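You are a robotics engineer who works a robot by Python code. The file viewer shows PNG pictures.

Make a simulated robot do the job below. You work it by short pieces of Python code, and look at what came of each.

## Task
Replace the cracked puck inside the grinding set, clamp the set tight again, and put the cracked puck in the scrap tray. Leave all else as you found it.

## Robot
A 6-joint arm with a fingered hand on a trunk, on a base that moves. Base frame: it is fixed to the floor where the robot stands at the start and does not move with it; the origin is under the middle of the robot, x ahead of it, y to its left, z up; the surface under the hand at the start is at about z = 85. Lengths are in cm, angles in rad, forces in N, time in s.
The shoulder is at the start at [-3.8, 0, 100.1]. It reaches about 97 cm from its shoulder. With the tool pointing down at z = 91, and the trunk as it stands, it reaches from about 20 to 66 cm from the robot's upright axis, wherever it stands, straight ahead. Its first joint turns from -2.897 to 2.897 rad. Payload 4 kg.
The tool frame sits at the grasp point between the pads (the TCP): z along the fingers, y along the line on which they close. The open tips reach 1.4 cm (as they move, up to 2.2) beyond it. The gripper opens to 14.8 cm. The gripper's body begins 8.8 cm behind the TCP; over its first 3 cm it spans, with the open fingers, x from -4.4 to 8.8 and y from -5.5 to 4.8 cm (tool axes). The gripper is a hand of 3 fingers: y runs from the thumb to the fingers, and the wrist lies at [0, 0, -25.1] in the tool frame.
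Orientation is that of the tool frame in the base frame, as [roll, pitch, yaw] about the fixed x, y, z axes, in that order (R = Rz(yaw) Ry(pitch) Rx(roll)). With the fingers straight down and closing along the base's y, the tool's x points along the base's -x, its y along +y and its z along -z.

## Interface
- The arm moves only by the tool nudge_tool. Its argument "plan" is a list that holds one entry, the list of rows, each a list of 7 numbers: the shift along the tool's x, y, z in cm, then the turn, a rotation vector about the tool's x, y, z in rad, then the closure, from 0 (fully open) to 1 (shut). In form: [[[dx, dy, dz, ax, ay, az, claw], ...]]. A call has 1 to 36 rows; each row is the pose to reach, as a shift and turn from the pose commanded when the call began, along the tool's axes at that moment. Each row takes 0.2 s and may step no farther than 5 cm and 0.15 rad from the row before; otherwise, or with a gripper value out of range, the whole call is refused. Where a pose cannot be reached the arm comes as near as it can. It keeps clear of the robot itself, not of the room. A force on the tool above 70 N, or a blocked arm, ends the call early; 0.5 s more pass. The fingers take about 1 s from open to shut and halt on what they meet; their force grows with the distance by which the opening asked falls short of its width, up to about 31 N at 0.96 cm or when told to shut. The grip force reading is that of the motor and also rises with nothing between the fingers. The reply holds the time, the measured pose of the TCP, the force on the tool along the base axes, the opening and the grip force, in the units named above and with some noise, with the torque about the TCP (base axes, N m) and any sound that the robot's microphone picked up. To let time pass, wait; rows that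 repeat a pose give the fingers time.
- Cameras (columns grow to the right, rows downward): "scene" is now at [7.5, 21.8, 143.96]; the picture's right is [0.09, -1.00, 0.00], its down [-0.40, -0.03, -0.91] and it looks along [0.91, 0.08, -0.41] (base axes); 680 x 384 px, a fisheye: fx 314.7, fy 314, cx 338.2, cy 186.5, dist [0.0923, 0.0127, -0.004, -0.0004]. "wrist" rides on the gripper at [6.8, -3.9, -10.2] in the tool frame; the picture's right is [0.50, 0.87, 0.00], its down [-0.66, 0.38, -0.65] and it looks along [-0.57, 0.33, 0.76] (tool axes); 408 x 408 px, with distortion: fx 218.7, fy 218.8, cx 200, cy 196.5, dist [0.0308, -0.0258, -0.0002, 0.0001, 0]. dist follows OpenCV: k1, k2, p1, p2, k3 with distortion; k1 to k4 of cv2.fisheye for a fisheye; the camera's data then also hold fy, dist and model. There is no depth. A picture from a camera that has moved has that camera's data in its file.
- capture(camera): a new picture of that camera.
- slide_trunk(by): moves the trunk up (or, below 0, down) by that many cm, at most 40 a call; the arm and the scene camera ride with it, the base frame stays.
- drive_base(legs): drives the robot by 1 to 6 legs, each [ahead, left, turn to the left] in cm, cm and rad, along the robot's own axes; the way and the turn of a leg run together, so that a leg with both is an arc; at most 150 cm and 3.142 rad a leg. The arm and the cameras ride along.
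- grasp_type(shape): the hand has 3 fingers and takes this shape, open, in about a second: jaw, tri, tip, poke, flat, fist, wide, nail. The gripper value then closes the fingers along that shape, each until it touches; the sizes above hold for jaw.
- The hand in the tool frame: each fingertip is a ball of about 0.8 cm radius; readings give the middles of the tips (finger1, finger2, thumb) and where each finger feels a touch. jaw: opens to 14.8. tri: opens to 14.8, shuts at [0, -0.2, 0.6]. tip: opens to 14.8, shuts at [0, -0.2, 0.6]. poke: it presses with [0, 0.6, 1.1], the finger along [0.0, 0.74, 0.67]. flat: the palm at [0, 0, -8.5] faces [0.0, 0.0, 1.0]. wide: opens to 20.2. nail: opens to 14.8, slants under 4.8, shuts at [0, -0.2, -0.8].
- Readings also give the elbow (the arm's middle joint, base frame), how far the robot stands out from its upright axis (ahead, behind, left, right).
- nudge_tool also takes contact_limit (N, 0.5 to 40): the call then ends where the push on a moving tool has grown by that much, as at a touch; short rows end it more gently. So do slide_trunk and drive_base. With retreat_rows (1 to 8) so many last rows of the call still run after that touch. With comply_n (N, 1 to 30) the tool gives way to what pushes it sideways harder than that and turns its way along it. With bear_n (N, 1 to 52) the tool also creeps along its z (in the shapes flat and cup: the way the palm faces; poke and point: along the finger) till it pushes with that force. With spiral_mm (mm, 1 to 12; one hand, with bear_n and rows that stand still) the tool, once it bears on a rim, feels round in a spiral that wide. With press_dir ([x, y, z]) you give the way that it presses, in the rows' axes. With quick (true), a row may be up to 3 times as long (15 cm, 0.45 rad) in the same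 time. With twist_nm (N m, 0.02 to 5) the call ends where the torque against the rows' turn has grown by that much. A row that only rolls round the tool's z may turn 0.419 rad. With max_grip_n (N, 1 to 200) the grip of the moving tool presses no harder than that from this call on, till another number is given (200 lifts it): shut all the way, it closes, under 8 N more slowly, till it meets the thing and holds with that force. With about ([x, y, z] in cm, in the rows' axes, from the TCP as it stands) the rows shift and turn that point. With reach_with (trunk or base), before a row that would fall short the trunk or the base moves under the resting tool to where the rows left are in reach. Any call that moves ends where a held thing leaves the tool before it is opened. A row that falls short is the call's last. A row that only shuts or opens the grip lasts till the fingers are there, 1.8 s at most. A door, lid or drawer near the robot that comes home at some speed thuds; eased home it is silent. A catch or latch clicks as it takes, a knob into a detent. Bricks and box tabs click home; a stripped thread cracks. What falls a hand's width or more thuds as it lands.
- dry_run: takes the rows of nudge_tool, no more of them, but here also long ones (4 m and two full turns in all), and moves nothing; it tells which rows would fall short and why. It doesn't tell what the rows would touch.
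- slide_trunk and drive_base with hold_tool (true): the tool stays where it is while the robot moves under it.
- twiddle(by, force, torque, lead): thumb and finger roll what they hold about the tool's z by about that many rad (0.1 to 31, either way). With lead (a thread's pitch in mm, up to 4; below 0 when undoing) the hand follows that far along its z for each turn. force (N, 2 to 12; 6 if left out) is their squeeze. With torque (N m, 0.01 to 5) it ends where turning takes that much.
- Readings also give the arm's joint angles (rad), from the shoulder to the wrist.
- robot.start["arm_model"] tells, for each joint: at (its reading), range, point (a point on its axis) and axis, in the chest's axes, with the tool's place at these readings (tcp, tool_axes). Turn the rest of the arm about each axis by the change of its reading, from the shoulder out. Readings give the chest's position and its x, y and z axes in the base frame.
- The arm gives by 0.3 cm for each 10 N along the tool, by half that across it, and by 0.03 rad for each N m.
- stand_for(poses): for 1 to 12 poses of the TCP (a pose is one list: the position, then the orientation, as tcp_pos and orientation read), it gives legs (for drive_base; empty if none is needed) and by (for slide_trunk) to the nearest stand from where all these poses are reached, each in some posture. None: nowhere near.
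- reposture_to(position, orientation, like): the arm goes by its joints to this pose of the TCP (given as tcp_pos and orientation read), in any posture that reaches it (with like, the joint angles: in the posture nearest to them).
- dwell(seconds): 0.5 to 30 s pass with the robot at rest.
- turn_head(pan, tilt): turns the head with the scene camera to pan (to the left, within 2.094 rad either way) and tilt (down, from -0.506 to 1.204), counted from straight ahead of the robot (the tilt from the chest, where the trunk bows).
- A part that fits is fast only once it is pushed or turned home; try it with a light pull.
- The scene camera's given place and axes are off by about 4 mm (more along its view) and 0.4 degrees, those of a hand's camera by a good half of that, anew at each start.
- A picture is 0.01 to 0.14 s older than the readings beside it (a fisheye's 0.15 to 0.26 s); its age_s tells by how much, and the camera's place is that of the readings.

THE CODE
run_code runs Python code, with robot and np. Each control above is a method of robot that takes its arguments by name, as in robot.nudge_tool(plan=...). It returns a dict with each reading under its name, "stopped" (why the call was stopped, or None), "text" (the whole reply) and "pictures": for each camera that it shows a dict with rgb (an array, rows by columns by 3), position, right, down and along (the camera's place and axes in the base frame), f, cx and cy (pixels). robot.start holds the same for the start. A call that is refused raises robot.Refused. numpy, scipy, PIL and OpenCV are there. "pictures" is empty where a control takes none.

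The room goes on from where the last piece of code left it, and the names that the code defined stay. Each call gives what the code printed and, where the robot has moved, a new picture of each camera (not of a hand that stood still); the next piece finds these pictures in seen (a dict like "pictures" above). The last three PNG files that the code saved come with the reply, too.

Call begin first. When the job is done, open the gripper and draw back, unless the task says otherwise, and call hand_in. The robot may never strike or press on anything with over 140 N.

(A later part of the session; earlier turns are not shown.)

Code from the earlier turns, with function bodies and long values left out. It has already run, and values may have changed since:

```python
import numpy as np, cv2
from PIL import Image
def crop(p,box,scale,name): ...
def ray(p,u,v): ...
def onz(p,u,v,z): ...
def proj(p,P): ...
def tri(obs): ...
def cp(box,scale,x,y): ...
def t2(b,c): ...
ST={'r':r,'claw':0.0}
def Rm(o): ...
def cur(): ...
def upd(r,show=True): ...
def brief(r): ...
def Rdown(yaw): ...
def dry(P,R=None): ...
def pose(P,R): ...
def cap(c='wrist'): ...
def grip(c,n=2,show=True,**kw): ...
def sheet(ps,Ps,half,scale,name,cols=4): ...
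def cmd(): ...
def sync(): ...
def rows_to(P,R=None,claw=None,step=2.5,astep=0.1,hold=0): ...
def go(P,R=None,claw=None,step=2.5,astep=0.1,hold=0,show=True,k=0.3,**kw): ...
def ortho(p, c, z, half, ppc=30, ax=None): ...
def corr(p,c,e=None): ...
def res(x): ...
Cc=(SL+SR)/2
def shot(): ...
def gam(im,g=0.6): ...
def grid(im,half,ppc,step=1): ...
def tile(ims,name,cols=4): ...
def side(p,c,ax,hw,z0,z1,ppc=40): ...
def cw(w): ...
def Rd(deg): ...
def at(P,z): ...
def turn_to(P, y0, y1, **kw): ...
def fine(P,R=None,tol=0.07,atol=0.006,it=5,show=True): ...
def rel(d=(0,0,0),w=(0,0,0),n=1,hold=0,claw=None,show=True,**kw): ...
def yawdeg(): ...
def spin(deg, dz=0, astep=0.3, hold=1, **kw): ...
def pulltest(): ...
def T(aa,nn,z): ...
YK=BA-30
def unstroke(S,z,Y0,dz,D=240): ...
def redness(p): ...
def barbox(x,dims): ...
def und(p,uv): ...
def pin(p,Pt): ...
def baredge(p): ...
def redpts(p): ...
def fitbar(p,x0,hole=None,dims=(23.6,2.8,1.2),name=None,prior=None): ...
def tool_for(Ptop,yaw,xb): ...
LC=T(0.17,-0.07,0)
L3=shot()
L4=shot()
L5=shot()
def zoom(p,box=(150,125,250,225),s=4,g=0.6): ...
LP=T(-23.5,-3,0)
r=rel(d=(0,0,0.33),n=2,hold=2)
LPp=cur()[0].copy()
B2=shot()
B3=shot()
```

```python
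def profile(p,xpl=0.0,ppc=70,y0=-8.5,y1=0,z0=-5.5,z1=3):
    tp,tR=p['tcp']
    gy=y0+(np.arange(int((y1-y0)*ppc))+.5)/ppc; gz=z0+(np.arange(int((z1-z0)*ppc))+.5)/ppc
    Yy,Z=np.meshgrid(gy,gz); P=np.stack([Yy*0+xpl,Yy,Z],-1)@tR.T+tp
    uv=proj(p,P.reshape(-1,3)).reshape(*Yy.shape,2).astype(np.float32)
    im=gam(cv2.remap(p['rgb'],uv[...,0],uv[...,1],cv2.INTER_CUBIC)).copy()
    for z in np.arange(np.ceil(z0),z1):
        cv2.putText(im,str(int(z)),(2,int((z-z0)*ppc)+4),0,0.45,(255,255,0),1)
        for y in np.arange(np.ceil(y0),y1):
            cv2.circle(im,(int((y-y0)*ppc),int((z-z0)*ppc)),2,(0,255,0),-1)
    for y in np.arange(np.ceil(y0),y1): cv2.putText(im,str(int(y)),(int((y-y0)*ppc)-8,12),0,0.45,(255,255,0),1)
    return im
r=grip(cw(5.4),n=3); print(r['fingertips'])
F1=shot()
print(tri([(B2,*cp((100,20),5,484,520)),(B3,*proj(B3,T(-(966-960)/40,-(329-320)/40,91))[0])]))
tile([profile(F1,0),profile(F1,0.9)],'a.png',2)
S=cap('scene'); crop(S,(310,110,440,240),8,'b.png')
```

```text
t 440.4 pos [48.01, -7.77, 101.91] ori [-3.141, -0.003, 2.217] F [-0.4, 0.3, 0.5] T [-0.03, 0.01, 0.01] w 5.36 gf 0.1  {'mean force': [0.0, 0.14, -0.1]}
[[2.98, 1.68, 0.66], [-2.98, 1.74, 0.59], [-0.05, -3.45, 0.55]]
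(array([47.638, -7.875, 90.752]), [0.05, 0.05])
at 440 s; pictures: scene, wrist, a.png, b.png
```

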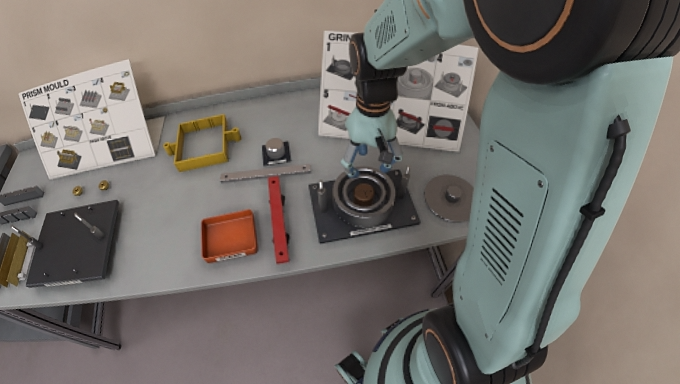

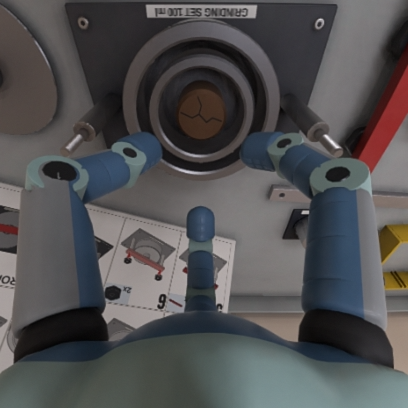

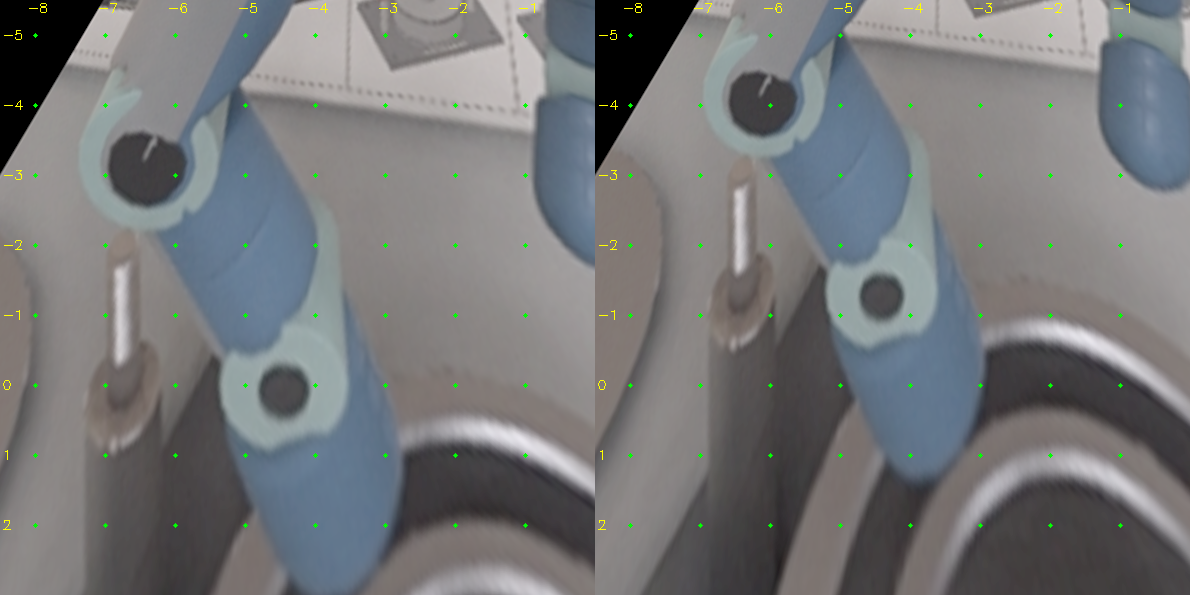

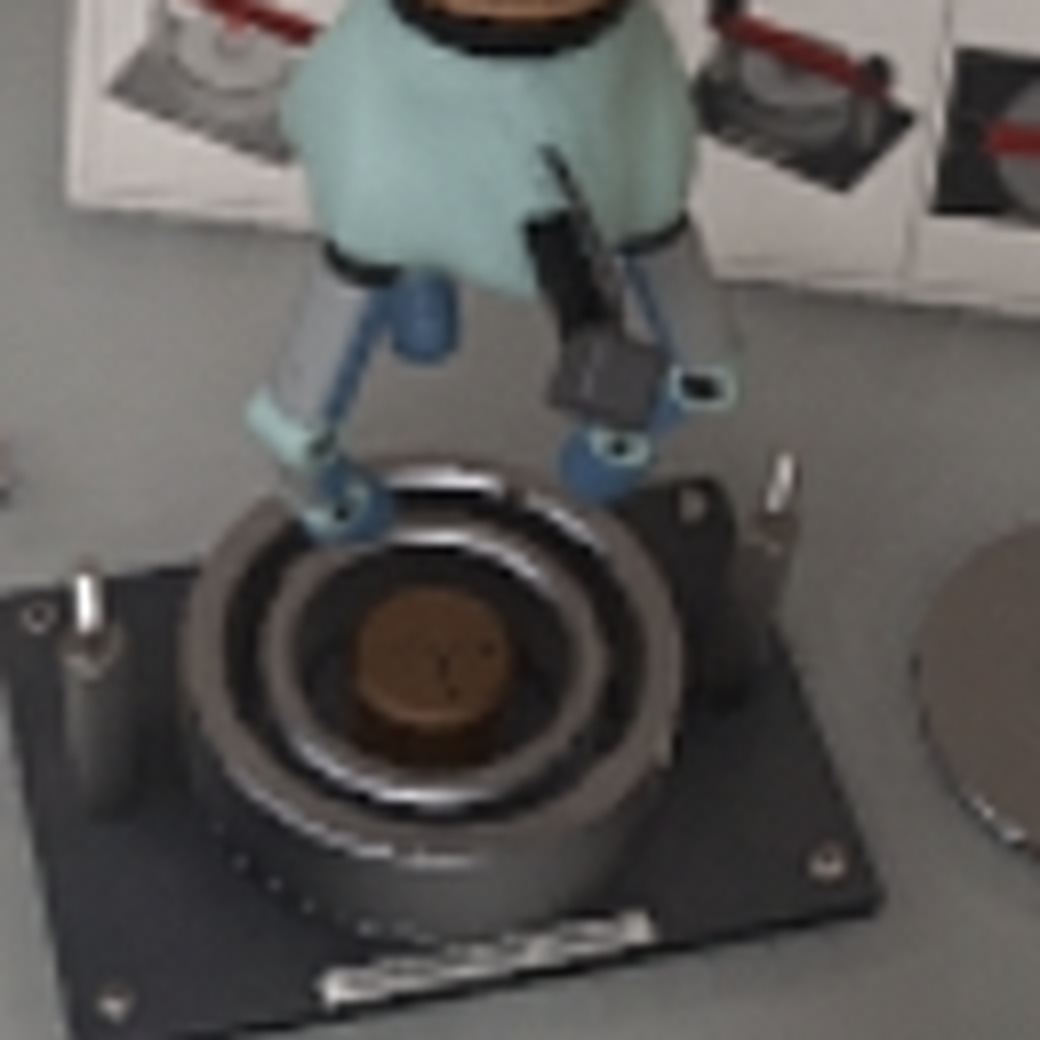

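```python
PC=T(0.03,0.0,0)
go(at(PC,95),claw=cw(5.05),hold=2)
go(at(PC,92.8),step=0.6,hold=2,contact_limit=4)
fine(at(PC,92.6),tol=0.1,it=3)
print(ST['r']['fingertips'])
for z in [92.0,91.5,91.2]:
    r=go(at(PC,z),step=0.2,hold=2,contact_limit=8,k=0.2); print(r['fingertips'])
    if r['stopped']: break
Q1=shot(); Image.fromarray(zoom(Q1,(100,80,300,280),5)).save('a.png')
```

```text
t 441.6 pos [48.0, -7.88, 95.01] ori [-3.141, -0.003, 2.217] F [0.4, 1.0, -0.3] T [0.06, 0.0, -0.01] w 5.0 gf 0.1  {'mean force': [0.37, 0.66, -0.12]}
t 443.0 pos [47.95, -7.83, 92.82] ori [-3.141, -0.003, 2.217] F [-0.2, -0.6, -0.1] T [0.0, 0.03, 0.03] w 5.0 gf 0.1  {'mean force': [-0.2, 0.21, -0.52]}
  fine [-0.06  0.02  0.02]
  fine [-0.03 -0.05 -0.07]
t 444.2 pos [48.05, -7.73, 92.67] ori [-3.141, -0.004, 2.216] F [0.3, -0.1, 0.4] T [0.01, 0.02, -0.01] w 5.0 gf 0.1  
[[2.84, 1.63, 0.56], [-2.9, 1.64, 0.72], [0.04, -3.31, 0.6]]
t 445.4 pos [48.01, -7.6, 92.04] ori [-3.141, -0.004, 2.216] F [0.5, 0.3, 0.4] T [-0.02, -0.02, 0.05] w 5.0 gf 0.1  {'mean force': [0.03, 0.14, -0.37]}
[[2.84, 1.63, 0.56], [-2.9, 1.64, 0.72], [0.04, -3.31, 0.6]]
t 446.6 pos [47.95, -7.83, 91.69] ori [3.14, -0.004, 2.216] F [0.5, -0.9, 1.9] T [0.04, -0.01, -0.04] w 4.95 gf 0.0  {'mean force': [0.5, -0.71, 1.95], 'touch': [[3.72, 2.05, 0.59], None, None]}
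[[2.73, 1.63, 0.62], [-2.9, 1.64, 0.72], [0.04, -3.31, 0.6]]
t 447.9 pos [48.0, -7.86, 91.65] ori [3.141, 0.0, 2.218] F [-1.1, -1.7, 9.2] T [0.15, -0.07, 0.05] w 5.01 gf 0.1  {'mean force': [-0.26, -1.34, 7.63], 'touch': [[3.62, 1.98, 0.51], [-3.42, 1.93, 0.46], [0.0, -4.1, 0.63]]}
[[2.81, 1.63, 0.47], [-2.87, 1.63, 0.61], [0.04, -3.31, 0.6]]
at 448 s; pictures: scene, wrist, a.png
```

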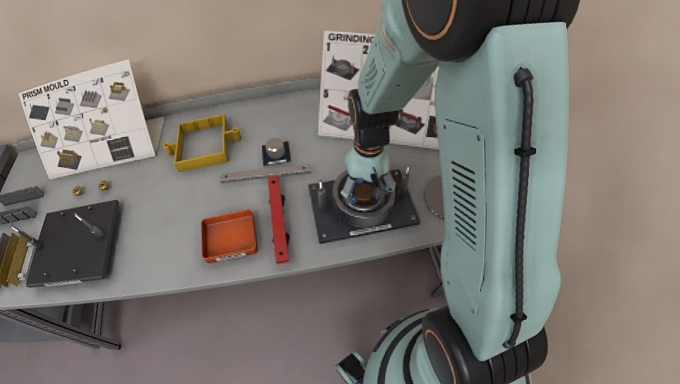

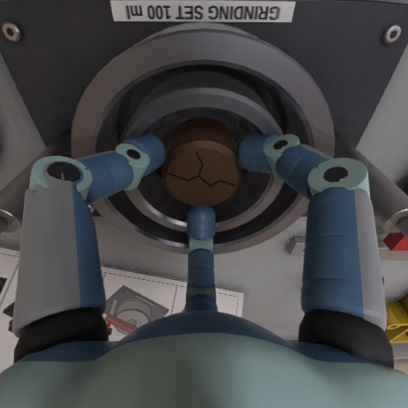

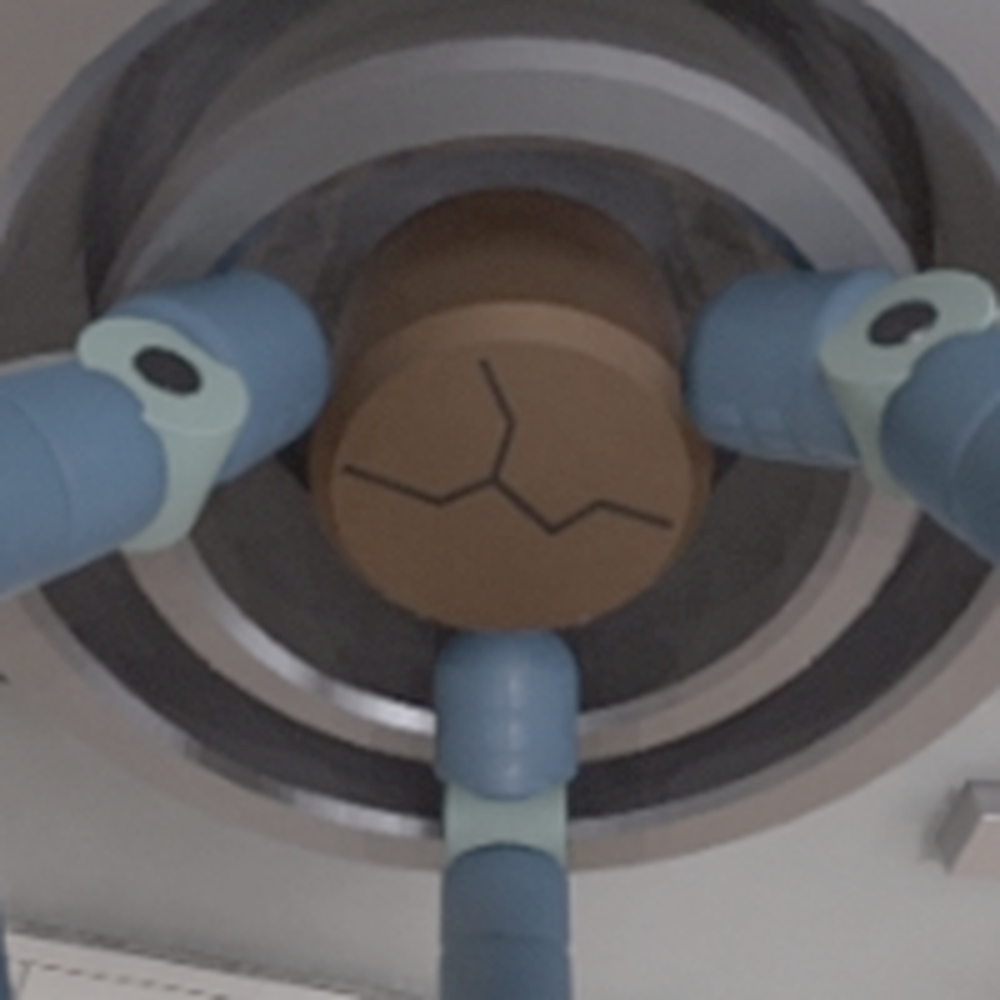

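```python
r=grip(cw(4.62),n=3); print(r['fingertips'])
for z in [90.9,90.6]:
    r=go(at(PC,z),step=0.1,hold=2,k=0); print(r['fingertips'])
    if r['stopped'] or r['mean force'][2]>14: break
Q2=shot(); Image.fromarray(zoom(Q2,(100,80,300,280),5)).save('a.png')
```

```text
t 449.2 pos [48.05, -7.76, 91.45] ori [-3.14, 0.001, 2.218] F [-0.2, -1.2, 6.0] T [0.01, -0.06, -0.01] w 4.73 gf 4.3  {'mean force': [0.25, -0.43, 5.95], 'touch': [[2.58, 1.55, 0.51], [-2.44, 1.46, 0.51], [0.03, -2.37, 0.58]]}
[[2.68, 1.49, 0.44], [-2.61, 1.52, 0.46], [0.06, -3.07, 0.47]]
t 450.6 pos [48.05, -7.68, 91.42] ori [3.136, 0.0, 2.217] F [0.0, -1.8, 16.4] T [0.24, -0.14, -0.04] w 4.87 gf 8.4  {'mean force': [0.2, -1.45, 15.54], 'touch': [[2.9, 1.6, 0.37], [-2.71, 1.46, 0.45], [-0.08, -2.49, 0.54]]}
[[2.69, 1.48, 0.5], [-2.57, 1.52, 0.51], [0.06, -3.07, 0.47]]
at 451 s; pictures: scene, wrist, a.png
```

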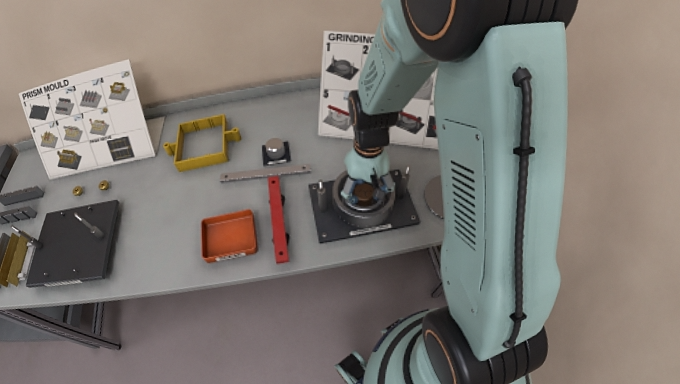

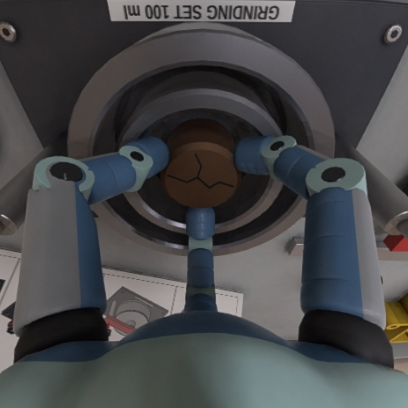

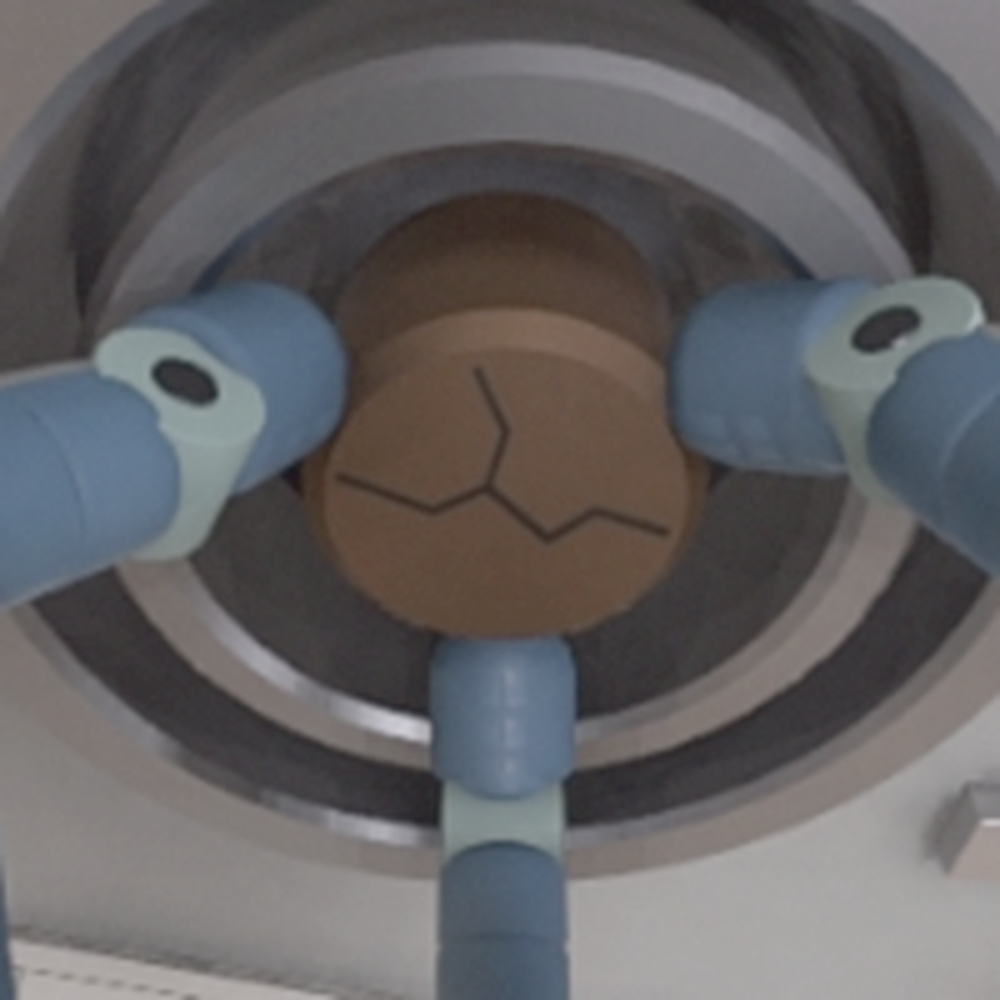

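```python
r=grip(1,n=4); print(r['fingertips'])
r=upd(robot.dwell(seconds=1)); print(r['fingertips'])
Q3=shot()
for z in [91.4,91.9,92.4]:
    r=go(at(PC,z),step=0.15,hold=3,k=0); print(r['fingertips'])
    if r['stopped']: break
Q4=shot(); tile([zoom(q,(125,105,275,255),4) for q in (Q3,Q4)],'a.png',2)
```

```text
t 451.6 pos [48.03, -7.78, 91.29] ori [3.136, 0.0, 2.217] F [-0.6, -2.5, 14.1] T [0.22, -0.15, -0.02] w 4.81 gf 31.4  {'mean force': [-0.56, -1.79, 14.12], 'touch': [[2.47, 1.32, 0.41], [-2.39, 1.43, 0.37], [0.02, -2.39, 0.48]]}
[[2.53, 1.42, 0.49], [-2.57, 1.52, 0.51], [-0.01, -2.87, 0.45]]
t 452.6 pos [48.03, -7.78, 91.29] ori [3.136, 0.0, 2.217] F [-1.3, -2.1, 13.8] T [0.22, -0.2, -0.02] w 4.81 gf 30.4  {'mean force': [-0.89, -2.32, 13.46], 'touch': [[2.49, 1.39, 0.45], [-2.44, 1.39, 0.42], [0.08, -2.43, 0.54]]}
[[2.53, 1.42, 0.49], [-2.57, 1.52, 0.51], [-0.01, -2.87, 0.45]]
t 454.1 pos [48.03, -7.8, 91.33] ori [3.141, -0.002, 2.219] F [-1.0, -0.2, -0.9] T [0.09, -0.13, -0.01] w 4.81 gf 31.3  {'mean force': [-0.45, -0.21, 0.03], 'touch': [[2.31, 1.38, 0.34], [-2.3, 1.36, 0.46], [-0.02, -2.4, 0.45]]}
[[2.47, 1.5, 0.51], [-2.57, 1.52, 0.51], [-0.01, -2.87, 0.45]]
t 455.6 pos [48.16, -7.64, 91.96] ori [3.136, 0.0, 2.219] F [2.0, 0.9, 3.7] T [0.14, -0.2, 0.05] w 4.64 gf 31.4  {'mean force': [1.03, 0.78, 3.33], 'touch': [[2.01, 1.38, 0.89], [-2.15, 1.41, 0.89], [0.01, -2.24, 0.51]]}
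[[2.31, 1.55, 0.35], [-2.29, 1.42, 0.4], [-0.04, -2.71, 0.39]]
t 457.1 pos [48.03, -7.71, 92.06] ori [-3.139, 0.001, 2.219] F [-0.1, 0.2, -6.4] T [-0.01, -0.01, -0.01] w 4.54 gf 31.2  {'mean force': [0.33, 0.29, -5.06], 'touch': [[2.02, 1.53, 1.01], [-2.0, 1.36, 1.1], [0.03, -2.04, 0.43]]}
[[2.23, 1.49, 0.47], [-2.27, 1.53, 0.4], [-0.03, -2.64, 0.49]]
at 457 s; pictures: scene, wrist, a.png
```

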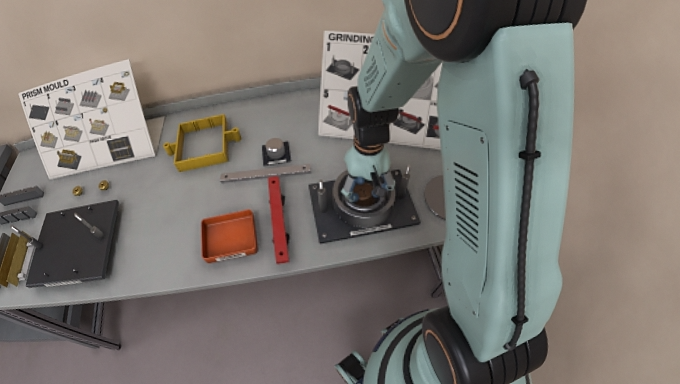

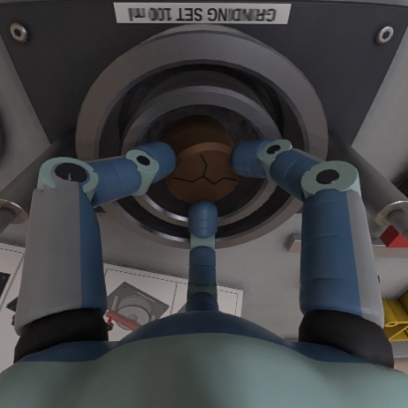

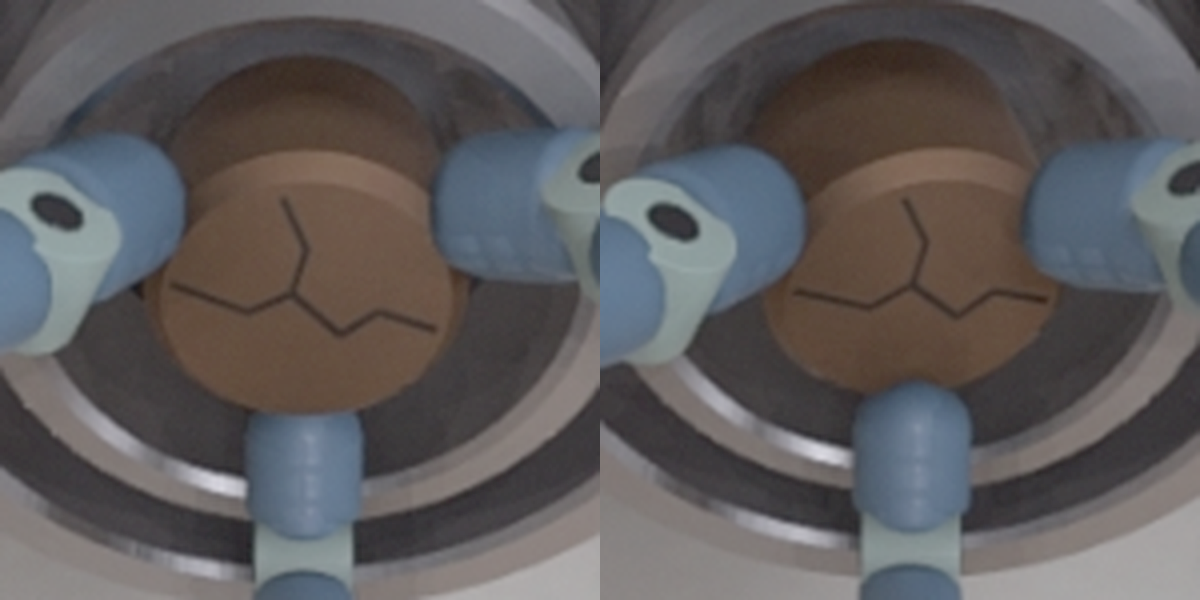

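```python
r=go(at(PC,91.75),step=0.15,hold=2,k=0); print(r['fingertips'])
rows=[[0,0,0,0,0,0,cw(w)] for w in [4.0,4.4,4.8,5.1,5.1]]
upd(robot.nudge_tool(plan=[rows])); ST['claw']=cw(5.1)
Q5=shot()
go(at(PC,96),step=0.5,hold=2)
Q6=shot()
tile([zoom(Q5,(125,105,275,255),4),grid(gam(ortho(Q6,Cc,90.75,7.5,40)),7.5,40)],'a.png',2)
```

```text
t 458.7 pos [48.05, -7.71, 92.01] ori [3.139, 0.0, 2.217] F [-2.6, -1.5, 13.6] T [0.13, -0.14, 0.01] w 4.55 gf 31.0  {'mean force': [-2.38, -1.32, 13.36], 'touch': [[1.96, 1.53, 1.1], [-1.97, 1.37, 1.1], [-0.04, -2.15, 0.42]]}
[[2.23, 1.49, 0.47], [-2.27, 1.53, 0.4], [-0.03, -2.64, 0.49]]
t 460.4 pos [47.97, -7.76, 92.1] ori [3.138, -0.001, 2.218] F [0.4, 0.4, 0.6] T [0.01, 0.01, 0.0] w 5.0 gf 0.1  {'mean force': [-0.78, -0.4, 0.65]}
t 462.7 pos [48.04, -7.71, 95.92] ori [-3.135, 0.003, 2.219] F [-0.2, -0.1, -0.1] T [0.01, -0.03, -0.01] w 5.08 gf 0.0  {'mean force': [0.0, 0.42, 0.19]}
at 463 s; pictures: scene, wrist, a.png
```

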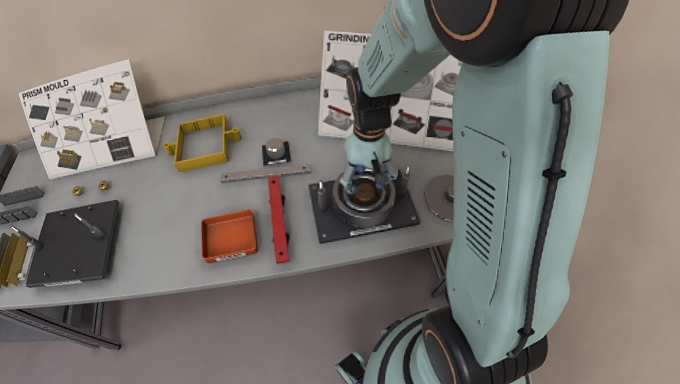

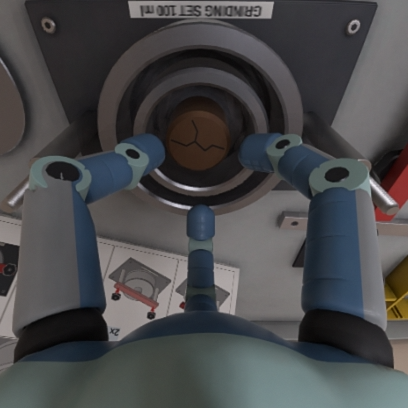

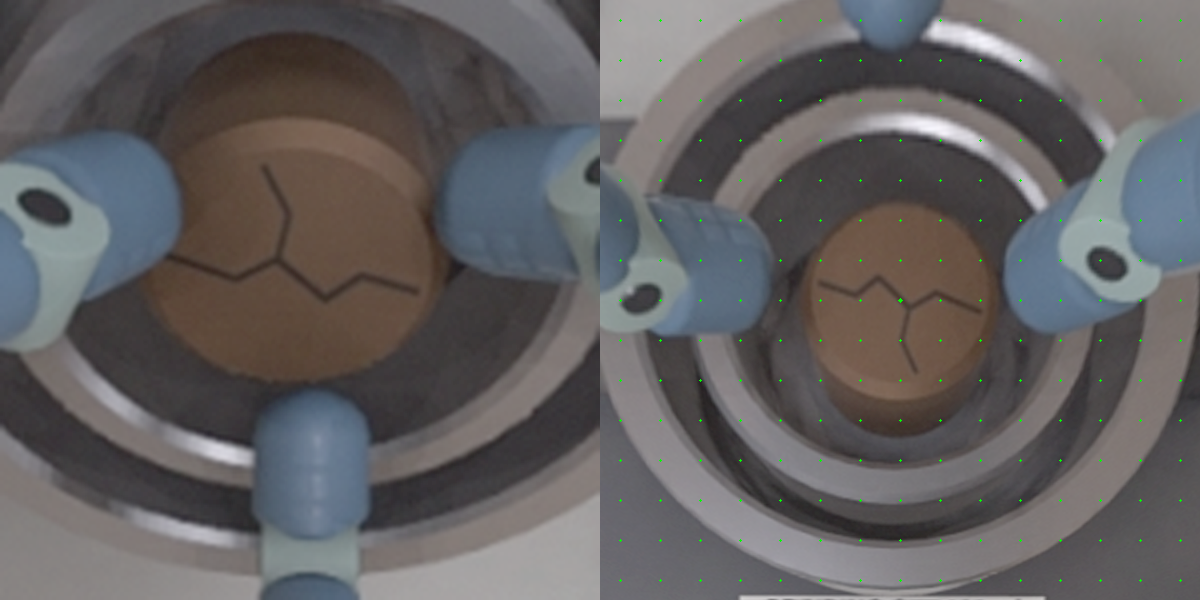

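```python
go(at(PC,106))
ims=[]
for sh,cs in [('flat',[0,0.1,0.2,0.4,0.7,1.0]),('wide',[0.73])]:
    r=upd(robot.grasp_type(shape=sh),False); ST['claw']=0
    for c in cs:
        r=grip(c,n=3,show=False); print(sh,c,r['grip_width'],r['grip_force'],r['fingertips'])
        ims.append(profile(shot(),0.9,ppc=40,y0=-8,y1=0,z0=-7,z1=4))
tile(ims,'a.png',4)
```

```text
t 464.1 pos [48.08, -7.85, 105.93] ori [-3.135, 0.005, 2.219] F [0.2, 0.1, -0.6] T [-0.01, 0.0, -0.03] w 5.08 gf 0.0  
flat 0 0.02 0.1 [[1.31, 1.16, 1.56], [-1.49, 0.78, 1.49], [-0.07, 3.38, -1.06]]
flat 0.1 0.02 0.0 [[1.31, 1.16, 1.56], [-1.49, 0.78, 1.49], [-0.07, 3.38, -1.06]]
flat 0.2 0.02 0.0 [[1.31, 1.16, 1.56], [-1.49, 0.78, 1.49], [-0.07, 3.38, -1.06]]
flat 0.4 0.02 0.0 [[1.31, 1.16, 1.56], [-1.49, 0.78, 1.49], [-0.07, 3.38, -1.06]]
flat 0.7 0.02 0.2 [[1.31, 1.16, 1.56], [-1.49, 0.78, 1.49], [-0.07, 3.38, -1.06]]
flat 1.0 0.02 0.0 [[1.31, 1.16, 1.56], [-1.49, 0.78, 1.49], [-0.07, 3.38, -1.06]]
wide 0.73 5.49 0.1 [[2.99, 1.78, 0.59], [-3.04, 1.7, 0.64], [-0.01, -3.52, 0.59]]
at 493 s; pictures: scene, wrist, a.png
```

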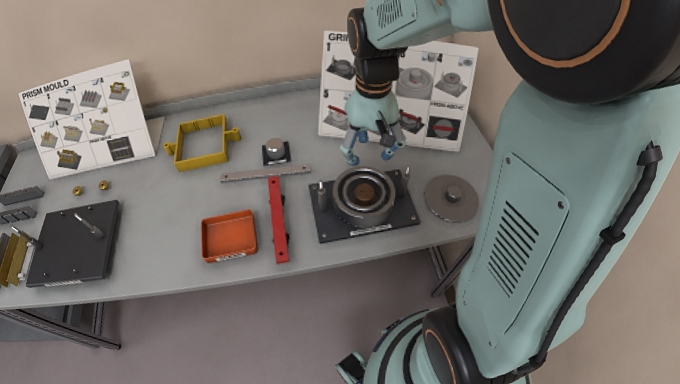

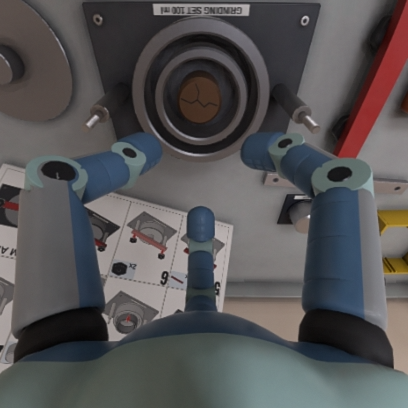

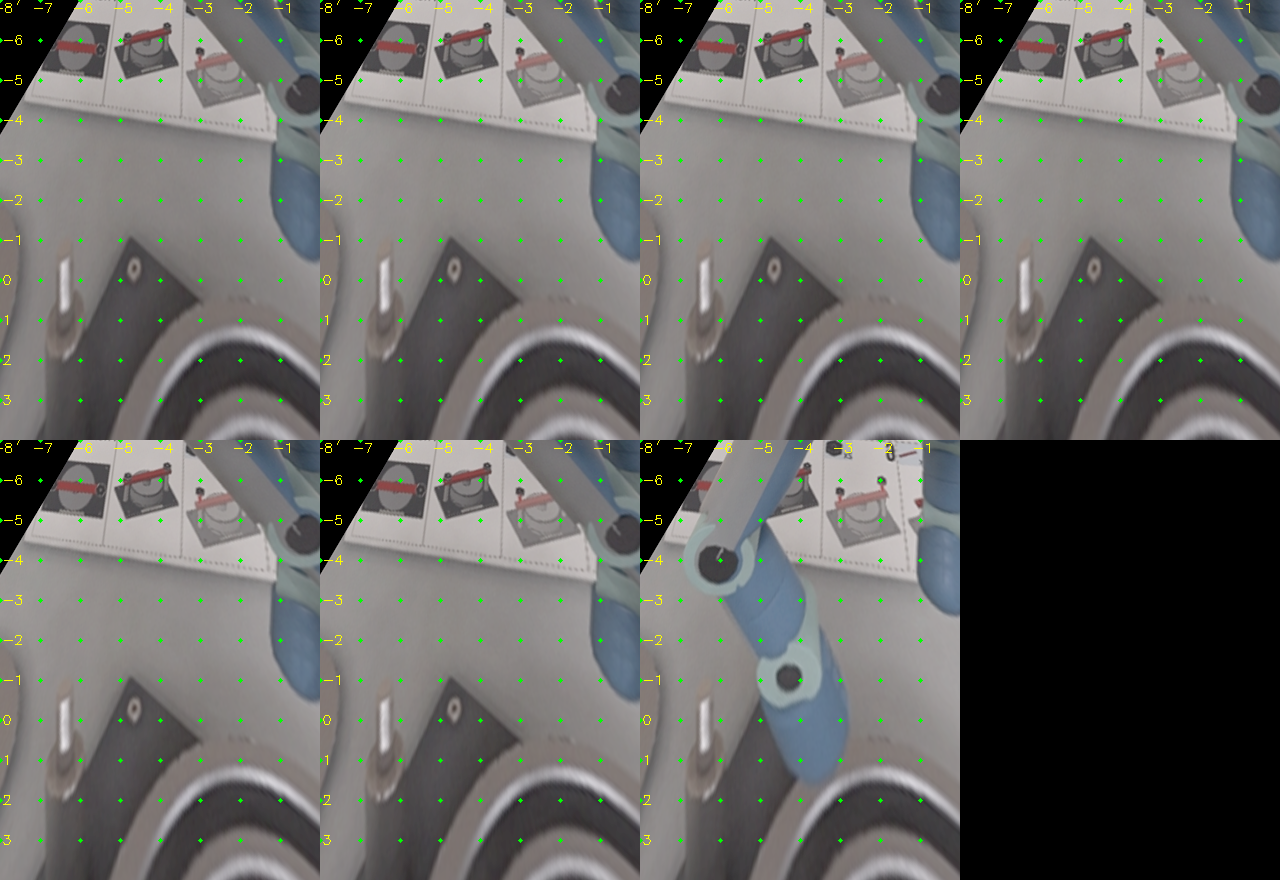

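```python
upd(robot.grasp_type(shape='tri')); ST['claw']=0
go(at(PC,99),Rd(YK),claw=cw(4.9),hold=4)
go(at(PC,93),step=0.8,hold=2,contact_limit=4)
fine(at(PC,92.6),tol=0.1,it=3)
r=go(at(PC,91.1),step=0.15,hold=2,k=0); print(r['fingertips'])
for w in [5.3,5.8,6.5]:
    r=grip(cw(w),n=3); print(r['fingertips'])
Q7=shot(); Image.fromarray(zoom(Q7,(60,60,340,280),4)).save('a.png')
```

```text
t 494.2 pos [48.12, -7.86, 105.88] ori [-3.135, 0.003, 2.219] F [-0.6, -0.7, -0.4] T [0.02, 0.0, -0.02] w 14.06 gf 0.0  
t 496.2 pos [48.14, -7.77, 98.98] ori [3.14, -0.002, 2.217] F [0.8, 0.4, -0.8] T [-0.03, -0.03, -0.01] w 5.21 gf 0.0  {'mean force': [0.05, 0.13, 0.06]}
t 499.1 pos [47.88, -7.81, 92.86] ori [3.14, -0.002, 2.217] F [0.1, 0.7, 0.3] T [0.0, 0.0, 0.02] w 4.78 gf 0.0  {'mean force': [-0.38, -0.07, -0.01]}
  fine [-0.02  0.13 -0.09]
  fine [ 0.01 -0.26 -0.12]
  fine [-0.09  0.01  0.09]
t 501.3 pos [48.11, -7.79, 92.51] ori [-3.138, -0.001, 2.215] F [-0.7, 0.0, 0.1] T [0.03, 0.03, -0.03] w 4.78 gf 0.1  
t 504.2 pos [48.09, -7.9, 91.37] ori [3.136, 0.006, 2.215] F [-1.5, -0.5, 11.3] T [0.05, -0.22, -0.07] w 4.92 gf 0.0  {'mean force': [-1.46, -0.08, 10.51], 'touch': [[3.33, 1.94, 0.37], [-3.5, 1.94, 0.42], [0.07, -3.37, 0.54]]}
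[[2.72, 1.57, 0.44], [-2.67, 1.55, 0.5], [-0.05, -3.19, 0.64]]
t 506.3 pos [48.05, -7.88, 91.8] ori [3.134, 0.007, 2.217] F [-1.3, 1.6, 2.4] T [0.02, -0.08, 0.02] w 5.24 gf 0.0  {'mean force': [-1.65, 1.14, 1.99], 'touch': [[3.89, 2.12, 0.7], [-3.68, 2.04, 0.84], [0.31, -4.16, 0.8]]}
[[2.97, 1.62, 0.47], [-2.88, 1.66, 0.59], [-0.03, -3.27, 0.59]]
t 507.8 pos [47.95, -7.92, 91.9] ori [3.137, 0.004, 2.217] F [1.1, 3.1, 5.6] T [0.06, 0.07, 0.03] w 5.76 gf 0.0  {'mean force': [0.21, 2.02, 4.44], 'touch': [[3.78, 2.11, 0.83], [-3.79, 1.81, 0.81], [0.2, -4.16, 0.84]]}
[[3.01, 1.79, 0.47], [-3.14, 1.74, 0.52], [-0.04, -3.5, 0.5]]
t 510.3 pos [47.97, -7.89, 91.95] ori [3.137, 0.005, 2.214] F [1.3, 2.2, 2.7] T [0.07, 0.08, -0.03] w 5.78 gf 0.0  {'mean force': [0.89, 1.82, 6.53], 'touch': [[3.79, 2.04, 0.97], [-3.8, 1.75, 1.04], [0.13, -4.19, 0.94]]}
[[3.01, 1.79, 0.47], [-2.97, 1.77, 0.5], [-0.04, -3.5, 0.5]]
at 511 s; pictures: scene, wrist, a.png
```

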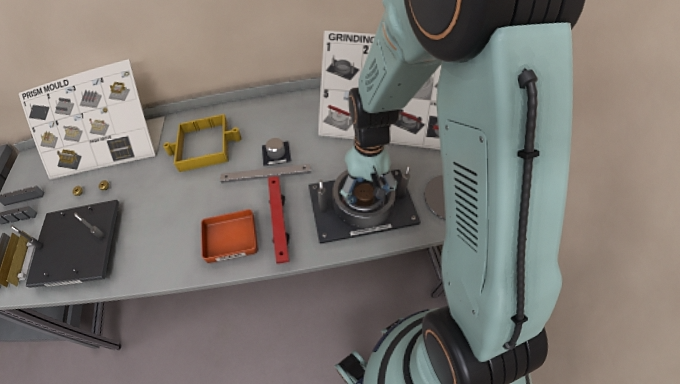

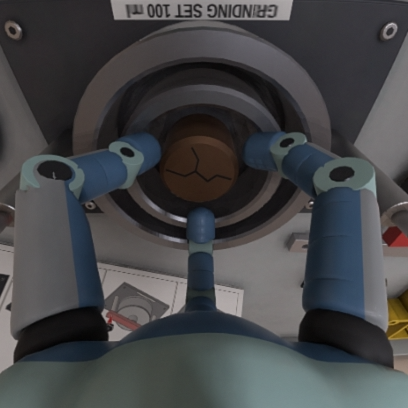

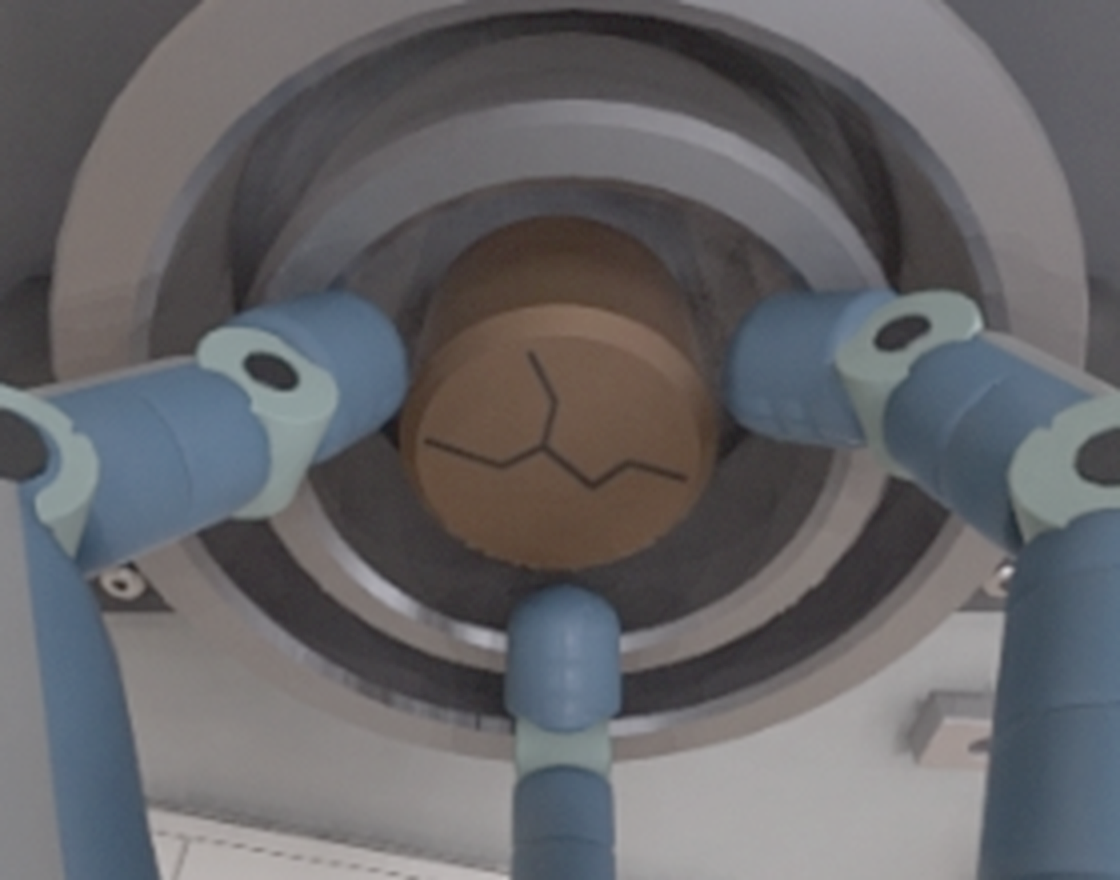

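```python
sync(); go(at(PC,93.5),Rd(YK),step=0.5)
grip(cw(4.7),n=3)
go(at(PC,92.4),step=0.4,hold=2)
fine(at(PC,92.3),tol=0.12,it=3)
def wig(claw,amp=0.12,k=2,**kw):
    seq=[0,0,0]+[amp/2,amp,amp/2,0,-amp/2,-amp,-amp/2,0]*k+[0,0]
    r=robot.nudge_tool(plan=[[[0,0,0,0,0,float(s),float(claw)] for s in seq]],**kw); ST['claw']=claw; upd(r); print(r['fingertips'])
    ft=np.array(r['fingertips']); print('  tip centre z',r['tcp_pos'][2]-ft[:,2],'r',np.hypot(ft[:,0],ft[:,1]))
    return r
r=go(at(PC,91.3),step=0.2,hold=2,k=0)
r=wig(cw(4.7),bear_n=15)
r=wig(cw(4.7),bear_n=30)
```

```text
t 513.0 pos [48.19, -7.75, 92.61] ori [-3.137, 0.0, 2.223] F [-0.6, 0.0, 0.1] T [-0.01, -0.01, -0.02] w 6.3 gf 28.9  
t 513.9 pos [48.14, -7.73, 92.58] ori [-3.137, 0.0, 2.223] F [-0.2, -0.1, 0.3] T [-0.01, 0.0, 0.02] w 4.75 gf 0.0  {'mean force': [-0.23, -0.29, 0.04]}
t 514.6 pos [47.88, -7.88, 92.36] ori [3.139, -0.005, 2.216] F [-1.0, -0.4, 0.2] T [0.0, 0.02, 0.01] w 4.72 gf 0.1  {'mean force': [0.15, 0.32, 0.24]}
  fine [-0.02 -0.23 -0.1 ]
  fine [-0.07  0.09 -0.06]
  fine [-0.08  0.01  0.13]
t 516.3 pos [48.1, -7.79, 92.17] ori [3.141, 0.001, 2.219] F [0.1, -0.5, 0.8] T [-0.02, -0.05, -0.02] w 4.72 gf 0.1  {'touch': [None, [-3.44, 1.37, 1.08], None]}
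t 518.2 pos [48.04, -7.7, 91.86] ori [-3.135, 0.009, 2.218] F [-1.0, 3.4, 19.5] T [-0.37, 0.02, 0.03] w 4.63 gf 0.0  {'mean force': [-2.06, 3.72, 20.0], 'touch': [None, [-3.04, 1.68, 0.77], [-0.34, -3.2, 0.95]]}
t 522.5 pos [48.02, -7.8, 91.34] ori [3.135, 0.006, 2.221] F [-0.9, 0.1, 15.8] T [-0.05, -0.12, 0.22] w 4.92 gf 7.9  {'mean force': [-0.35, 0.51, 14.92], 'touch': [[2.5, 1.23, 0.35], [-2.68, 1.78, 0.33], [0.01, -3.11, 0.52]]}
[[2.54, 1.32, 0.51], [-2.28, 1.58, 0.36], [0.0, -3.39, 0.5]]
  tip centre z [90.83 90.98 90.84] r [2.863 2.774 3.39 ]
t 526.9 pos [48.09, -7.85, 91.14] ori [3.125, 0.009, 2.226] F [-1.1, -0.6, 28.8] T [0.13, -0.22, 0.32] w 4.92 gf 7.1  {'mean force': [-0.78, -0.7, 29.4], 'touch': [[2.88, 1.54, 0.2], [-2.9, 1.92, 0.15], [0.0, -3.31, 0.4]]}
[[2.54, 1.16, 0.49], [-2.36, 1.7, 0.35], [0.09, -3.17, 0.47]]
  tip centre z [90.65 90.79 90.67] r [2.792 2.909 3.171]
at 527 s; pictures: scene, wrist
```

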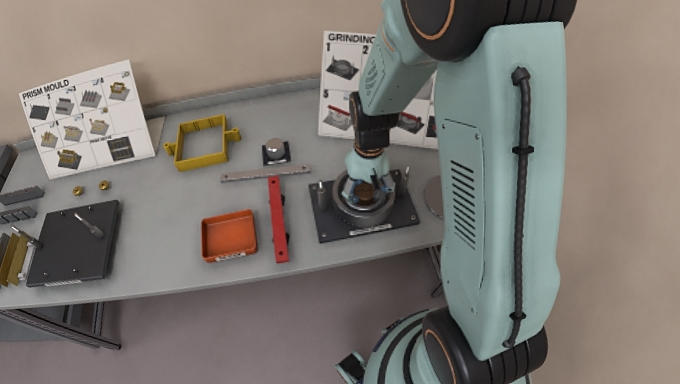

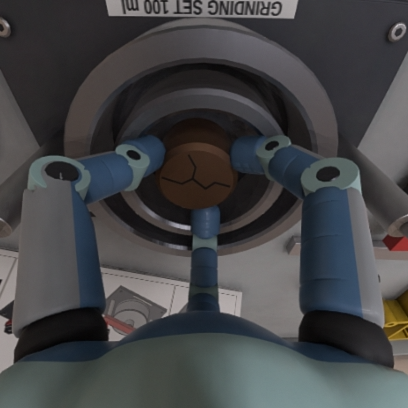

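```python
r=wig(cw(4.7),amp=0.16,k=3,bear_n=38)
Q8=shot(); Image.fromarray(zoom(Q8,(100,80,300,280),5)).save('a.png')
```

```text
t 533.2 pos [48.14, -7.86, 91.18] ori [3.124, 0.013, 2.229] F [0.5, -3.3, 39.6] T [0.22, -0.37, 0.39] w 4.89 gf 6.1  {'mean force': [-0.24, -2.86, 38.61], 'touch': [[2.89, 1.42, 0.08], [-2.9, 2.2, 0.17], [-0.04, -3.41, 0.26]]}
[[2.25, 1.08, 0.36], [-2.28, 1.77, 0.43], [-0.03, -3.31, 0.47]]
  tip centre z [90.82 90.75 90.71] r [2.496 2.886 3.31 ]
at 533 s; pictures: scene, wrist, a.png
```

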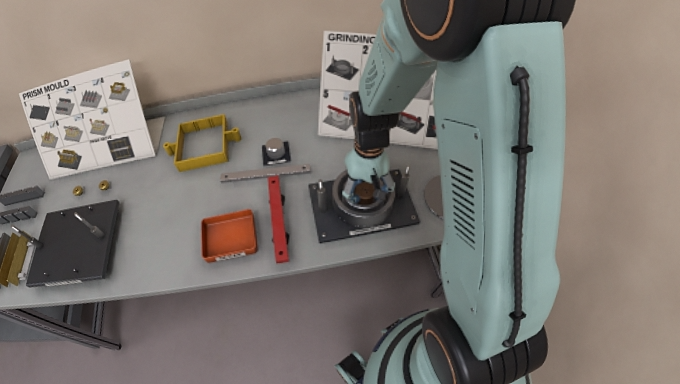

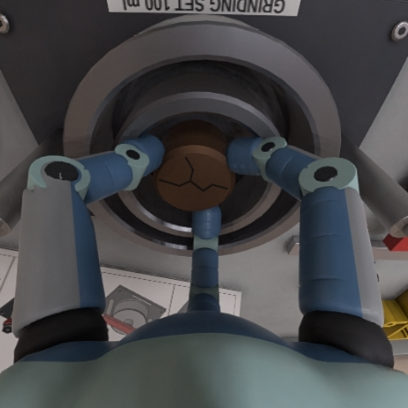

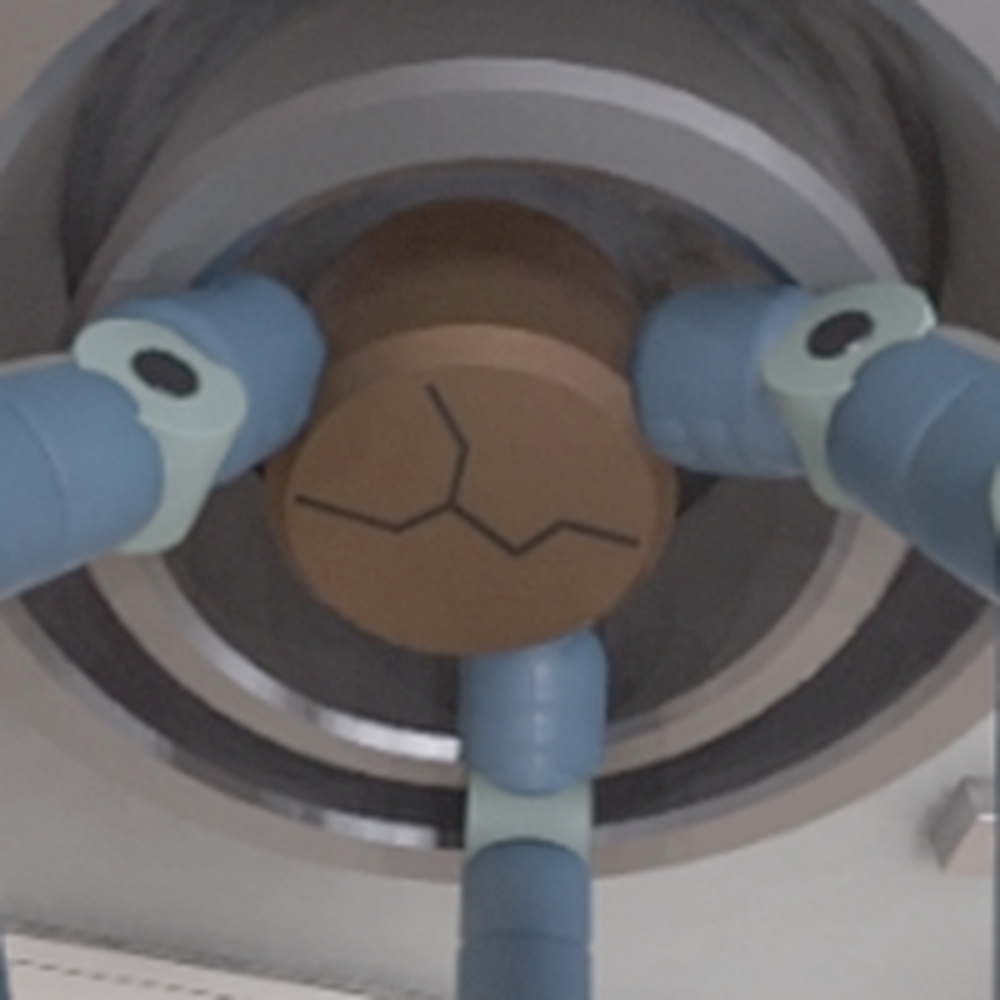

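```python
def tips(r):
    ft=np.array(r['fingertips']); tp,tR=cur(); W=ft@tR.T+tp
    print('   tips',r['fingertips'],' z',W[:,2])
r=grip(1,n=4); tips(r)
r=upd(robot.dwell(seconds=1)); tips(r)
pz=cur()[0].copy(); Q9=shot()
ST['cmd']=(pz-np.array([0,0,r['mean force'][2]*0.03]),Rd(YK))
for z in [90.6,91.1,91.45,91.8]:
    r=go(at(pz,z),Rd(YK),step=0.12,hold=3,k=0); tips(r)
Q10=shot(); tile([zoom(q,(125,105,275,255),4) for q in (Q9,Q10)],'a.png',2)
```

```text
t 534.7 pos [48.09, -7.87, 91.14] ori [3.119, 0.008, 2.222] F [-2.2, -4.4, 38.9] T [0.46, -0.41, 0.17] w 4.94 gf 31.0  {'mean force': [-0.92, -4.08, 38.76], 'touch': [[2.64, 1.21, 0.2], [-2.48, 1.86, 0.11], [-0.03, -3.01, 0.52]]}
   tips [[2.25, 1.08, 0.36], [-2.17, 1.81, 0.47], [0.0, -3.18, 0.49]]  z [90.787 90.728 90.578]
t 535.7 pos [48.09, -7.87, 91.14] ori [3.119, 0.004, 2.224] F [-1.9, -4.2, 37.9] T [0.49, -0.42, 0.13] w 4.94 gf 31.2  {'mean force': [-1.21, -4.54, 38.29], 'touch': [[2.63, 1.31, 0.22], [-2.55, 1.9, 0.12], [0.01, -3.0, 0.38]]}
   tips [[2.25, 1.08, 0.36], [-2.17, 1.81, 0.47], [0.0, -3.18, 0.49]]  z [90.795 90.72  90.578]
t 537.6 pos [48.18, -7.95, 90.99] ori [3.124, 0.005, 2.22] F [-2.3, -5.2, 20.3] T [0.34, -0.43, 0.13] w 4.89 gf 30.5  {'mean force': [-2.42, -4.31, 20.1], 'touch': [[2.49, 1.22, 0.25], [-2.41, 1.83, 0.22], [-0.04, -2.93, 0.49]]}
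   tips [[2.25, 1.08, 0.36], [-2.17, 1.81, 0.47], [0.0, -3.18, 0.49]]  z [90.638 90.563 90.444]
t 539.3 pos [48.14, -7.95, 91.01] ori [3.132, 0.004, 2.223] F [-1.0, -3.5, 10.2] T [0.23, -0.28, 0.12] w 4.9 gf 30.9  {'mean force': [-0.39, -2.51, 9.53], 'touch': [[2.43, 1.27, 0.28], [-2.24, 1.74, 0.34], [0.04, -2.85, 0.5]]}
   tips [[2.25, 1.08, 0.36], [-2.17, 1.81, 0.47], [0.0, -3.18, 0.49]]  z [90.651 90.566 90.49 ]
t 540.6 pos [48.06, -7.87, 91.0] ori [3.136, 0.002, 2.22] F [0.8, -2.8, 2.9] T [0.07, -0.16, 0.08] w 4.9 gf 31.1  {'mean force': [1.32, -1.56, 2.61], 'touch': [[2.24, 1.11, 0.3], [-2.26, 1.71, 0.32], [0.04, -2.79, 0.48]]}
   tips [[2.21, 1.2, 0.4], [-2.33, 1.81, 0.38], [0.0, -3.18, 0.49]]  z [90.602 90.635 90.492]
t 541.9 pos [48.07, -7.86, 91.26] ori [3.141, -0.003, 2.218] F [0.4, -0.3, -5.1] T [0.05, 0.02, -0.06] w 4.84 gf 31.0  {'mean force': [0.3, -1.14, -3.99], 'touch': [[1.9, 1.01, 0.41], [-1.95, 1.45, 0.47], [-0.07, -2.83, 0.47]]}
   tips [[2.3, 1.11, 0.33], [-2.21, 1.85, 0.36], [0.0, -3.18, 0.49]]  z [90.938 90.894 90.768]
at 542 s; pictures: scene, wrist, a.png
```

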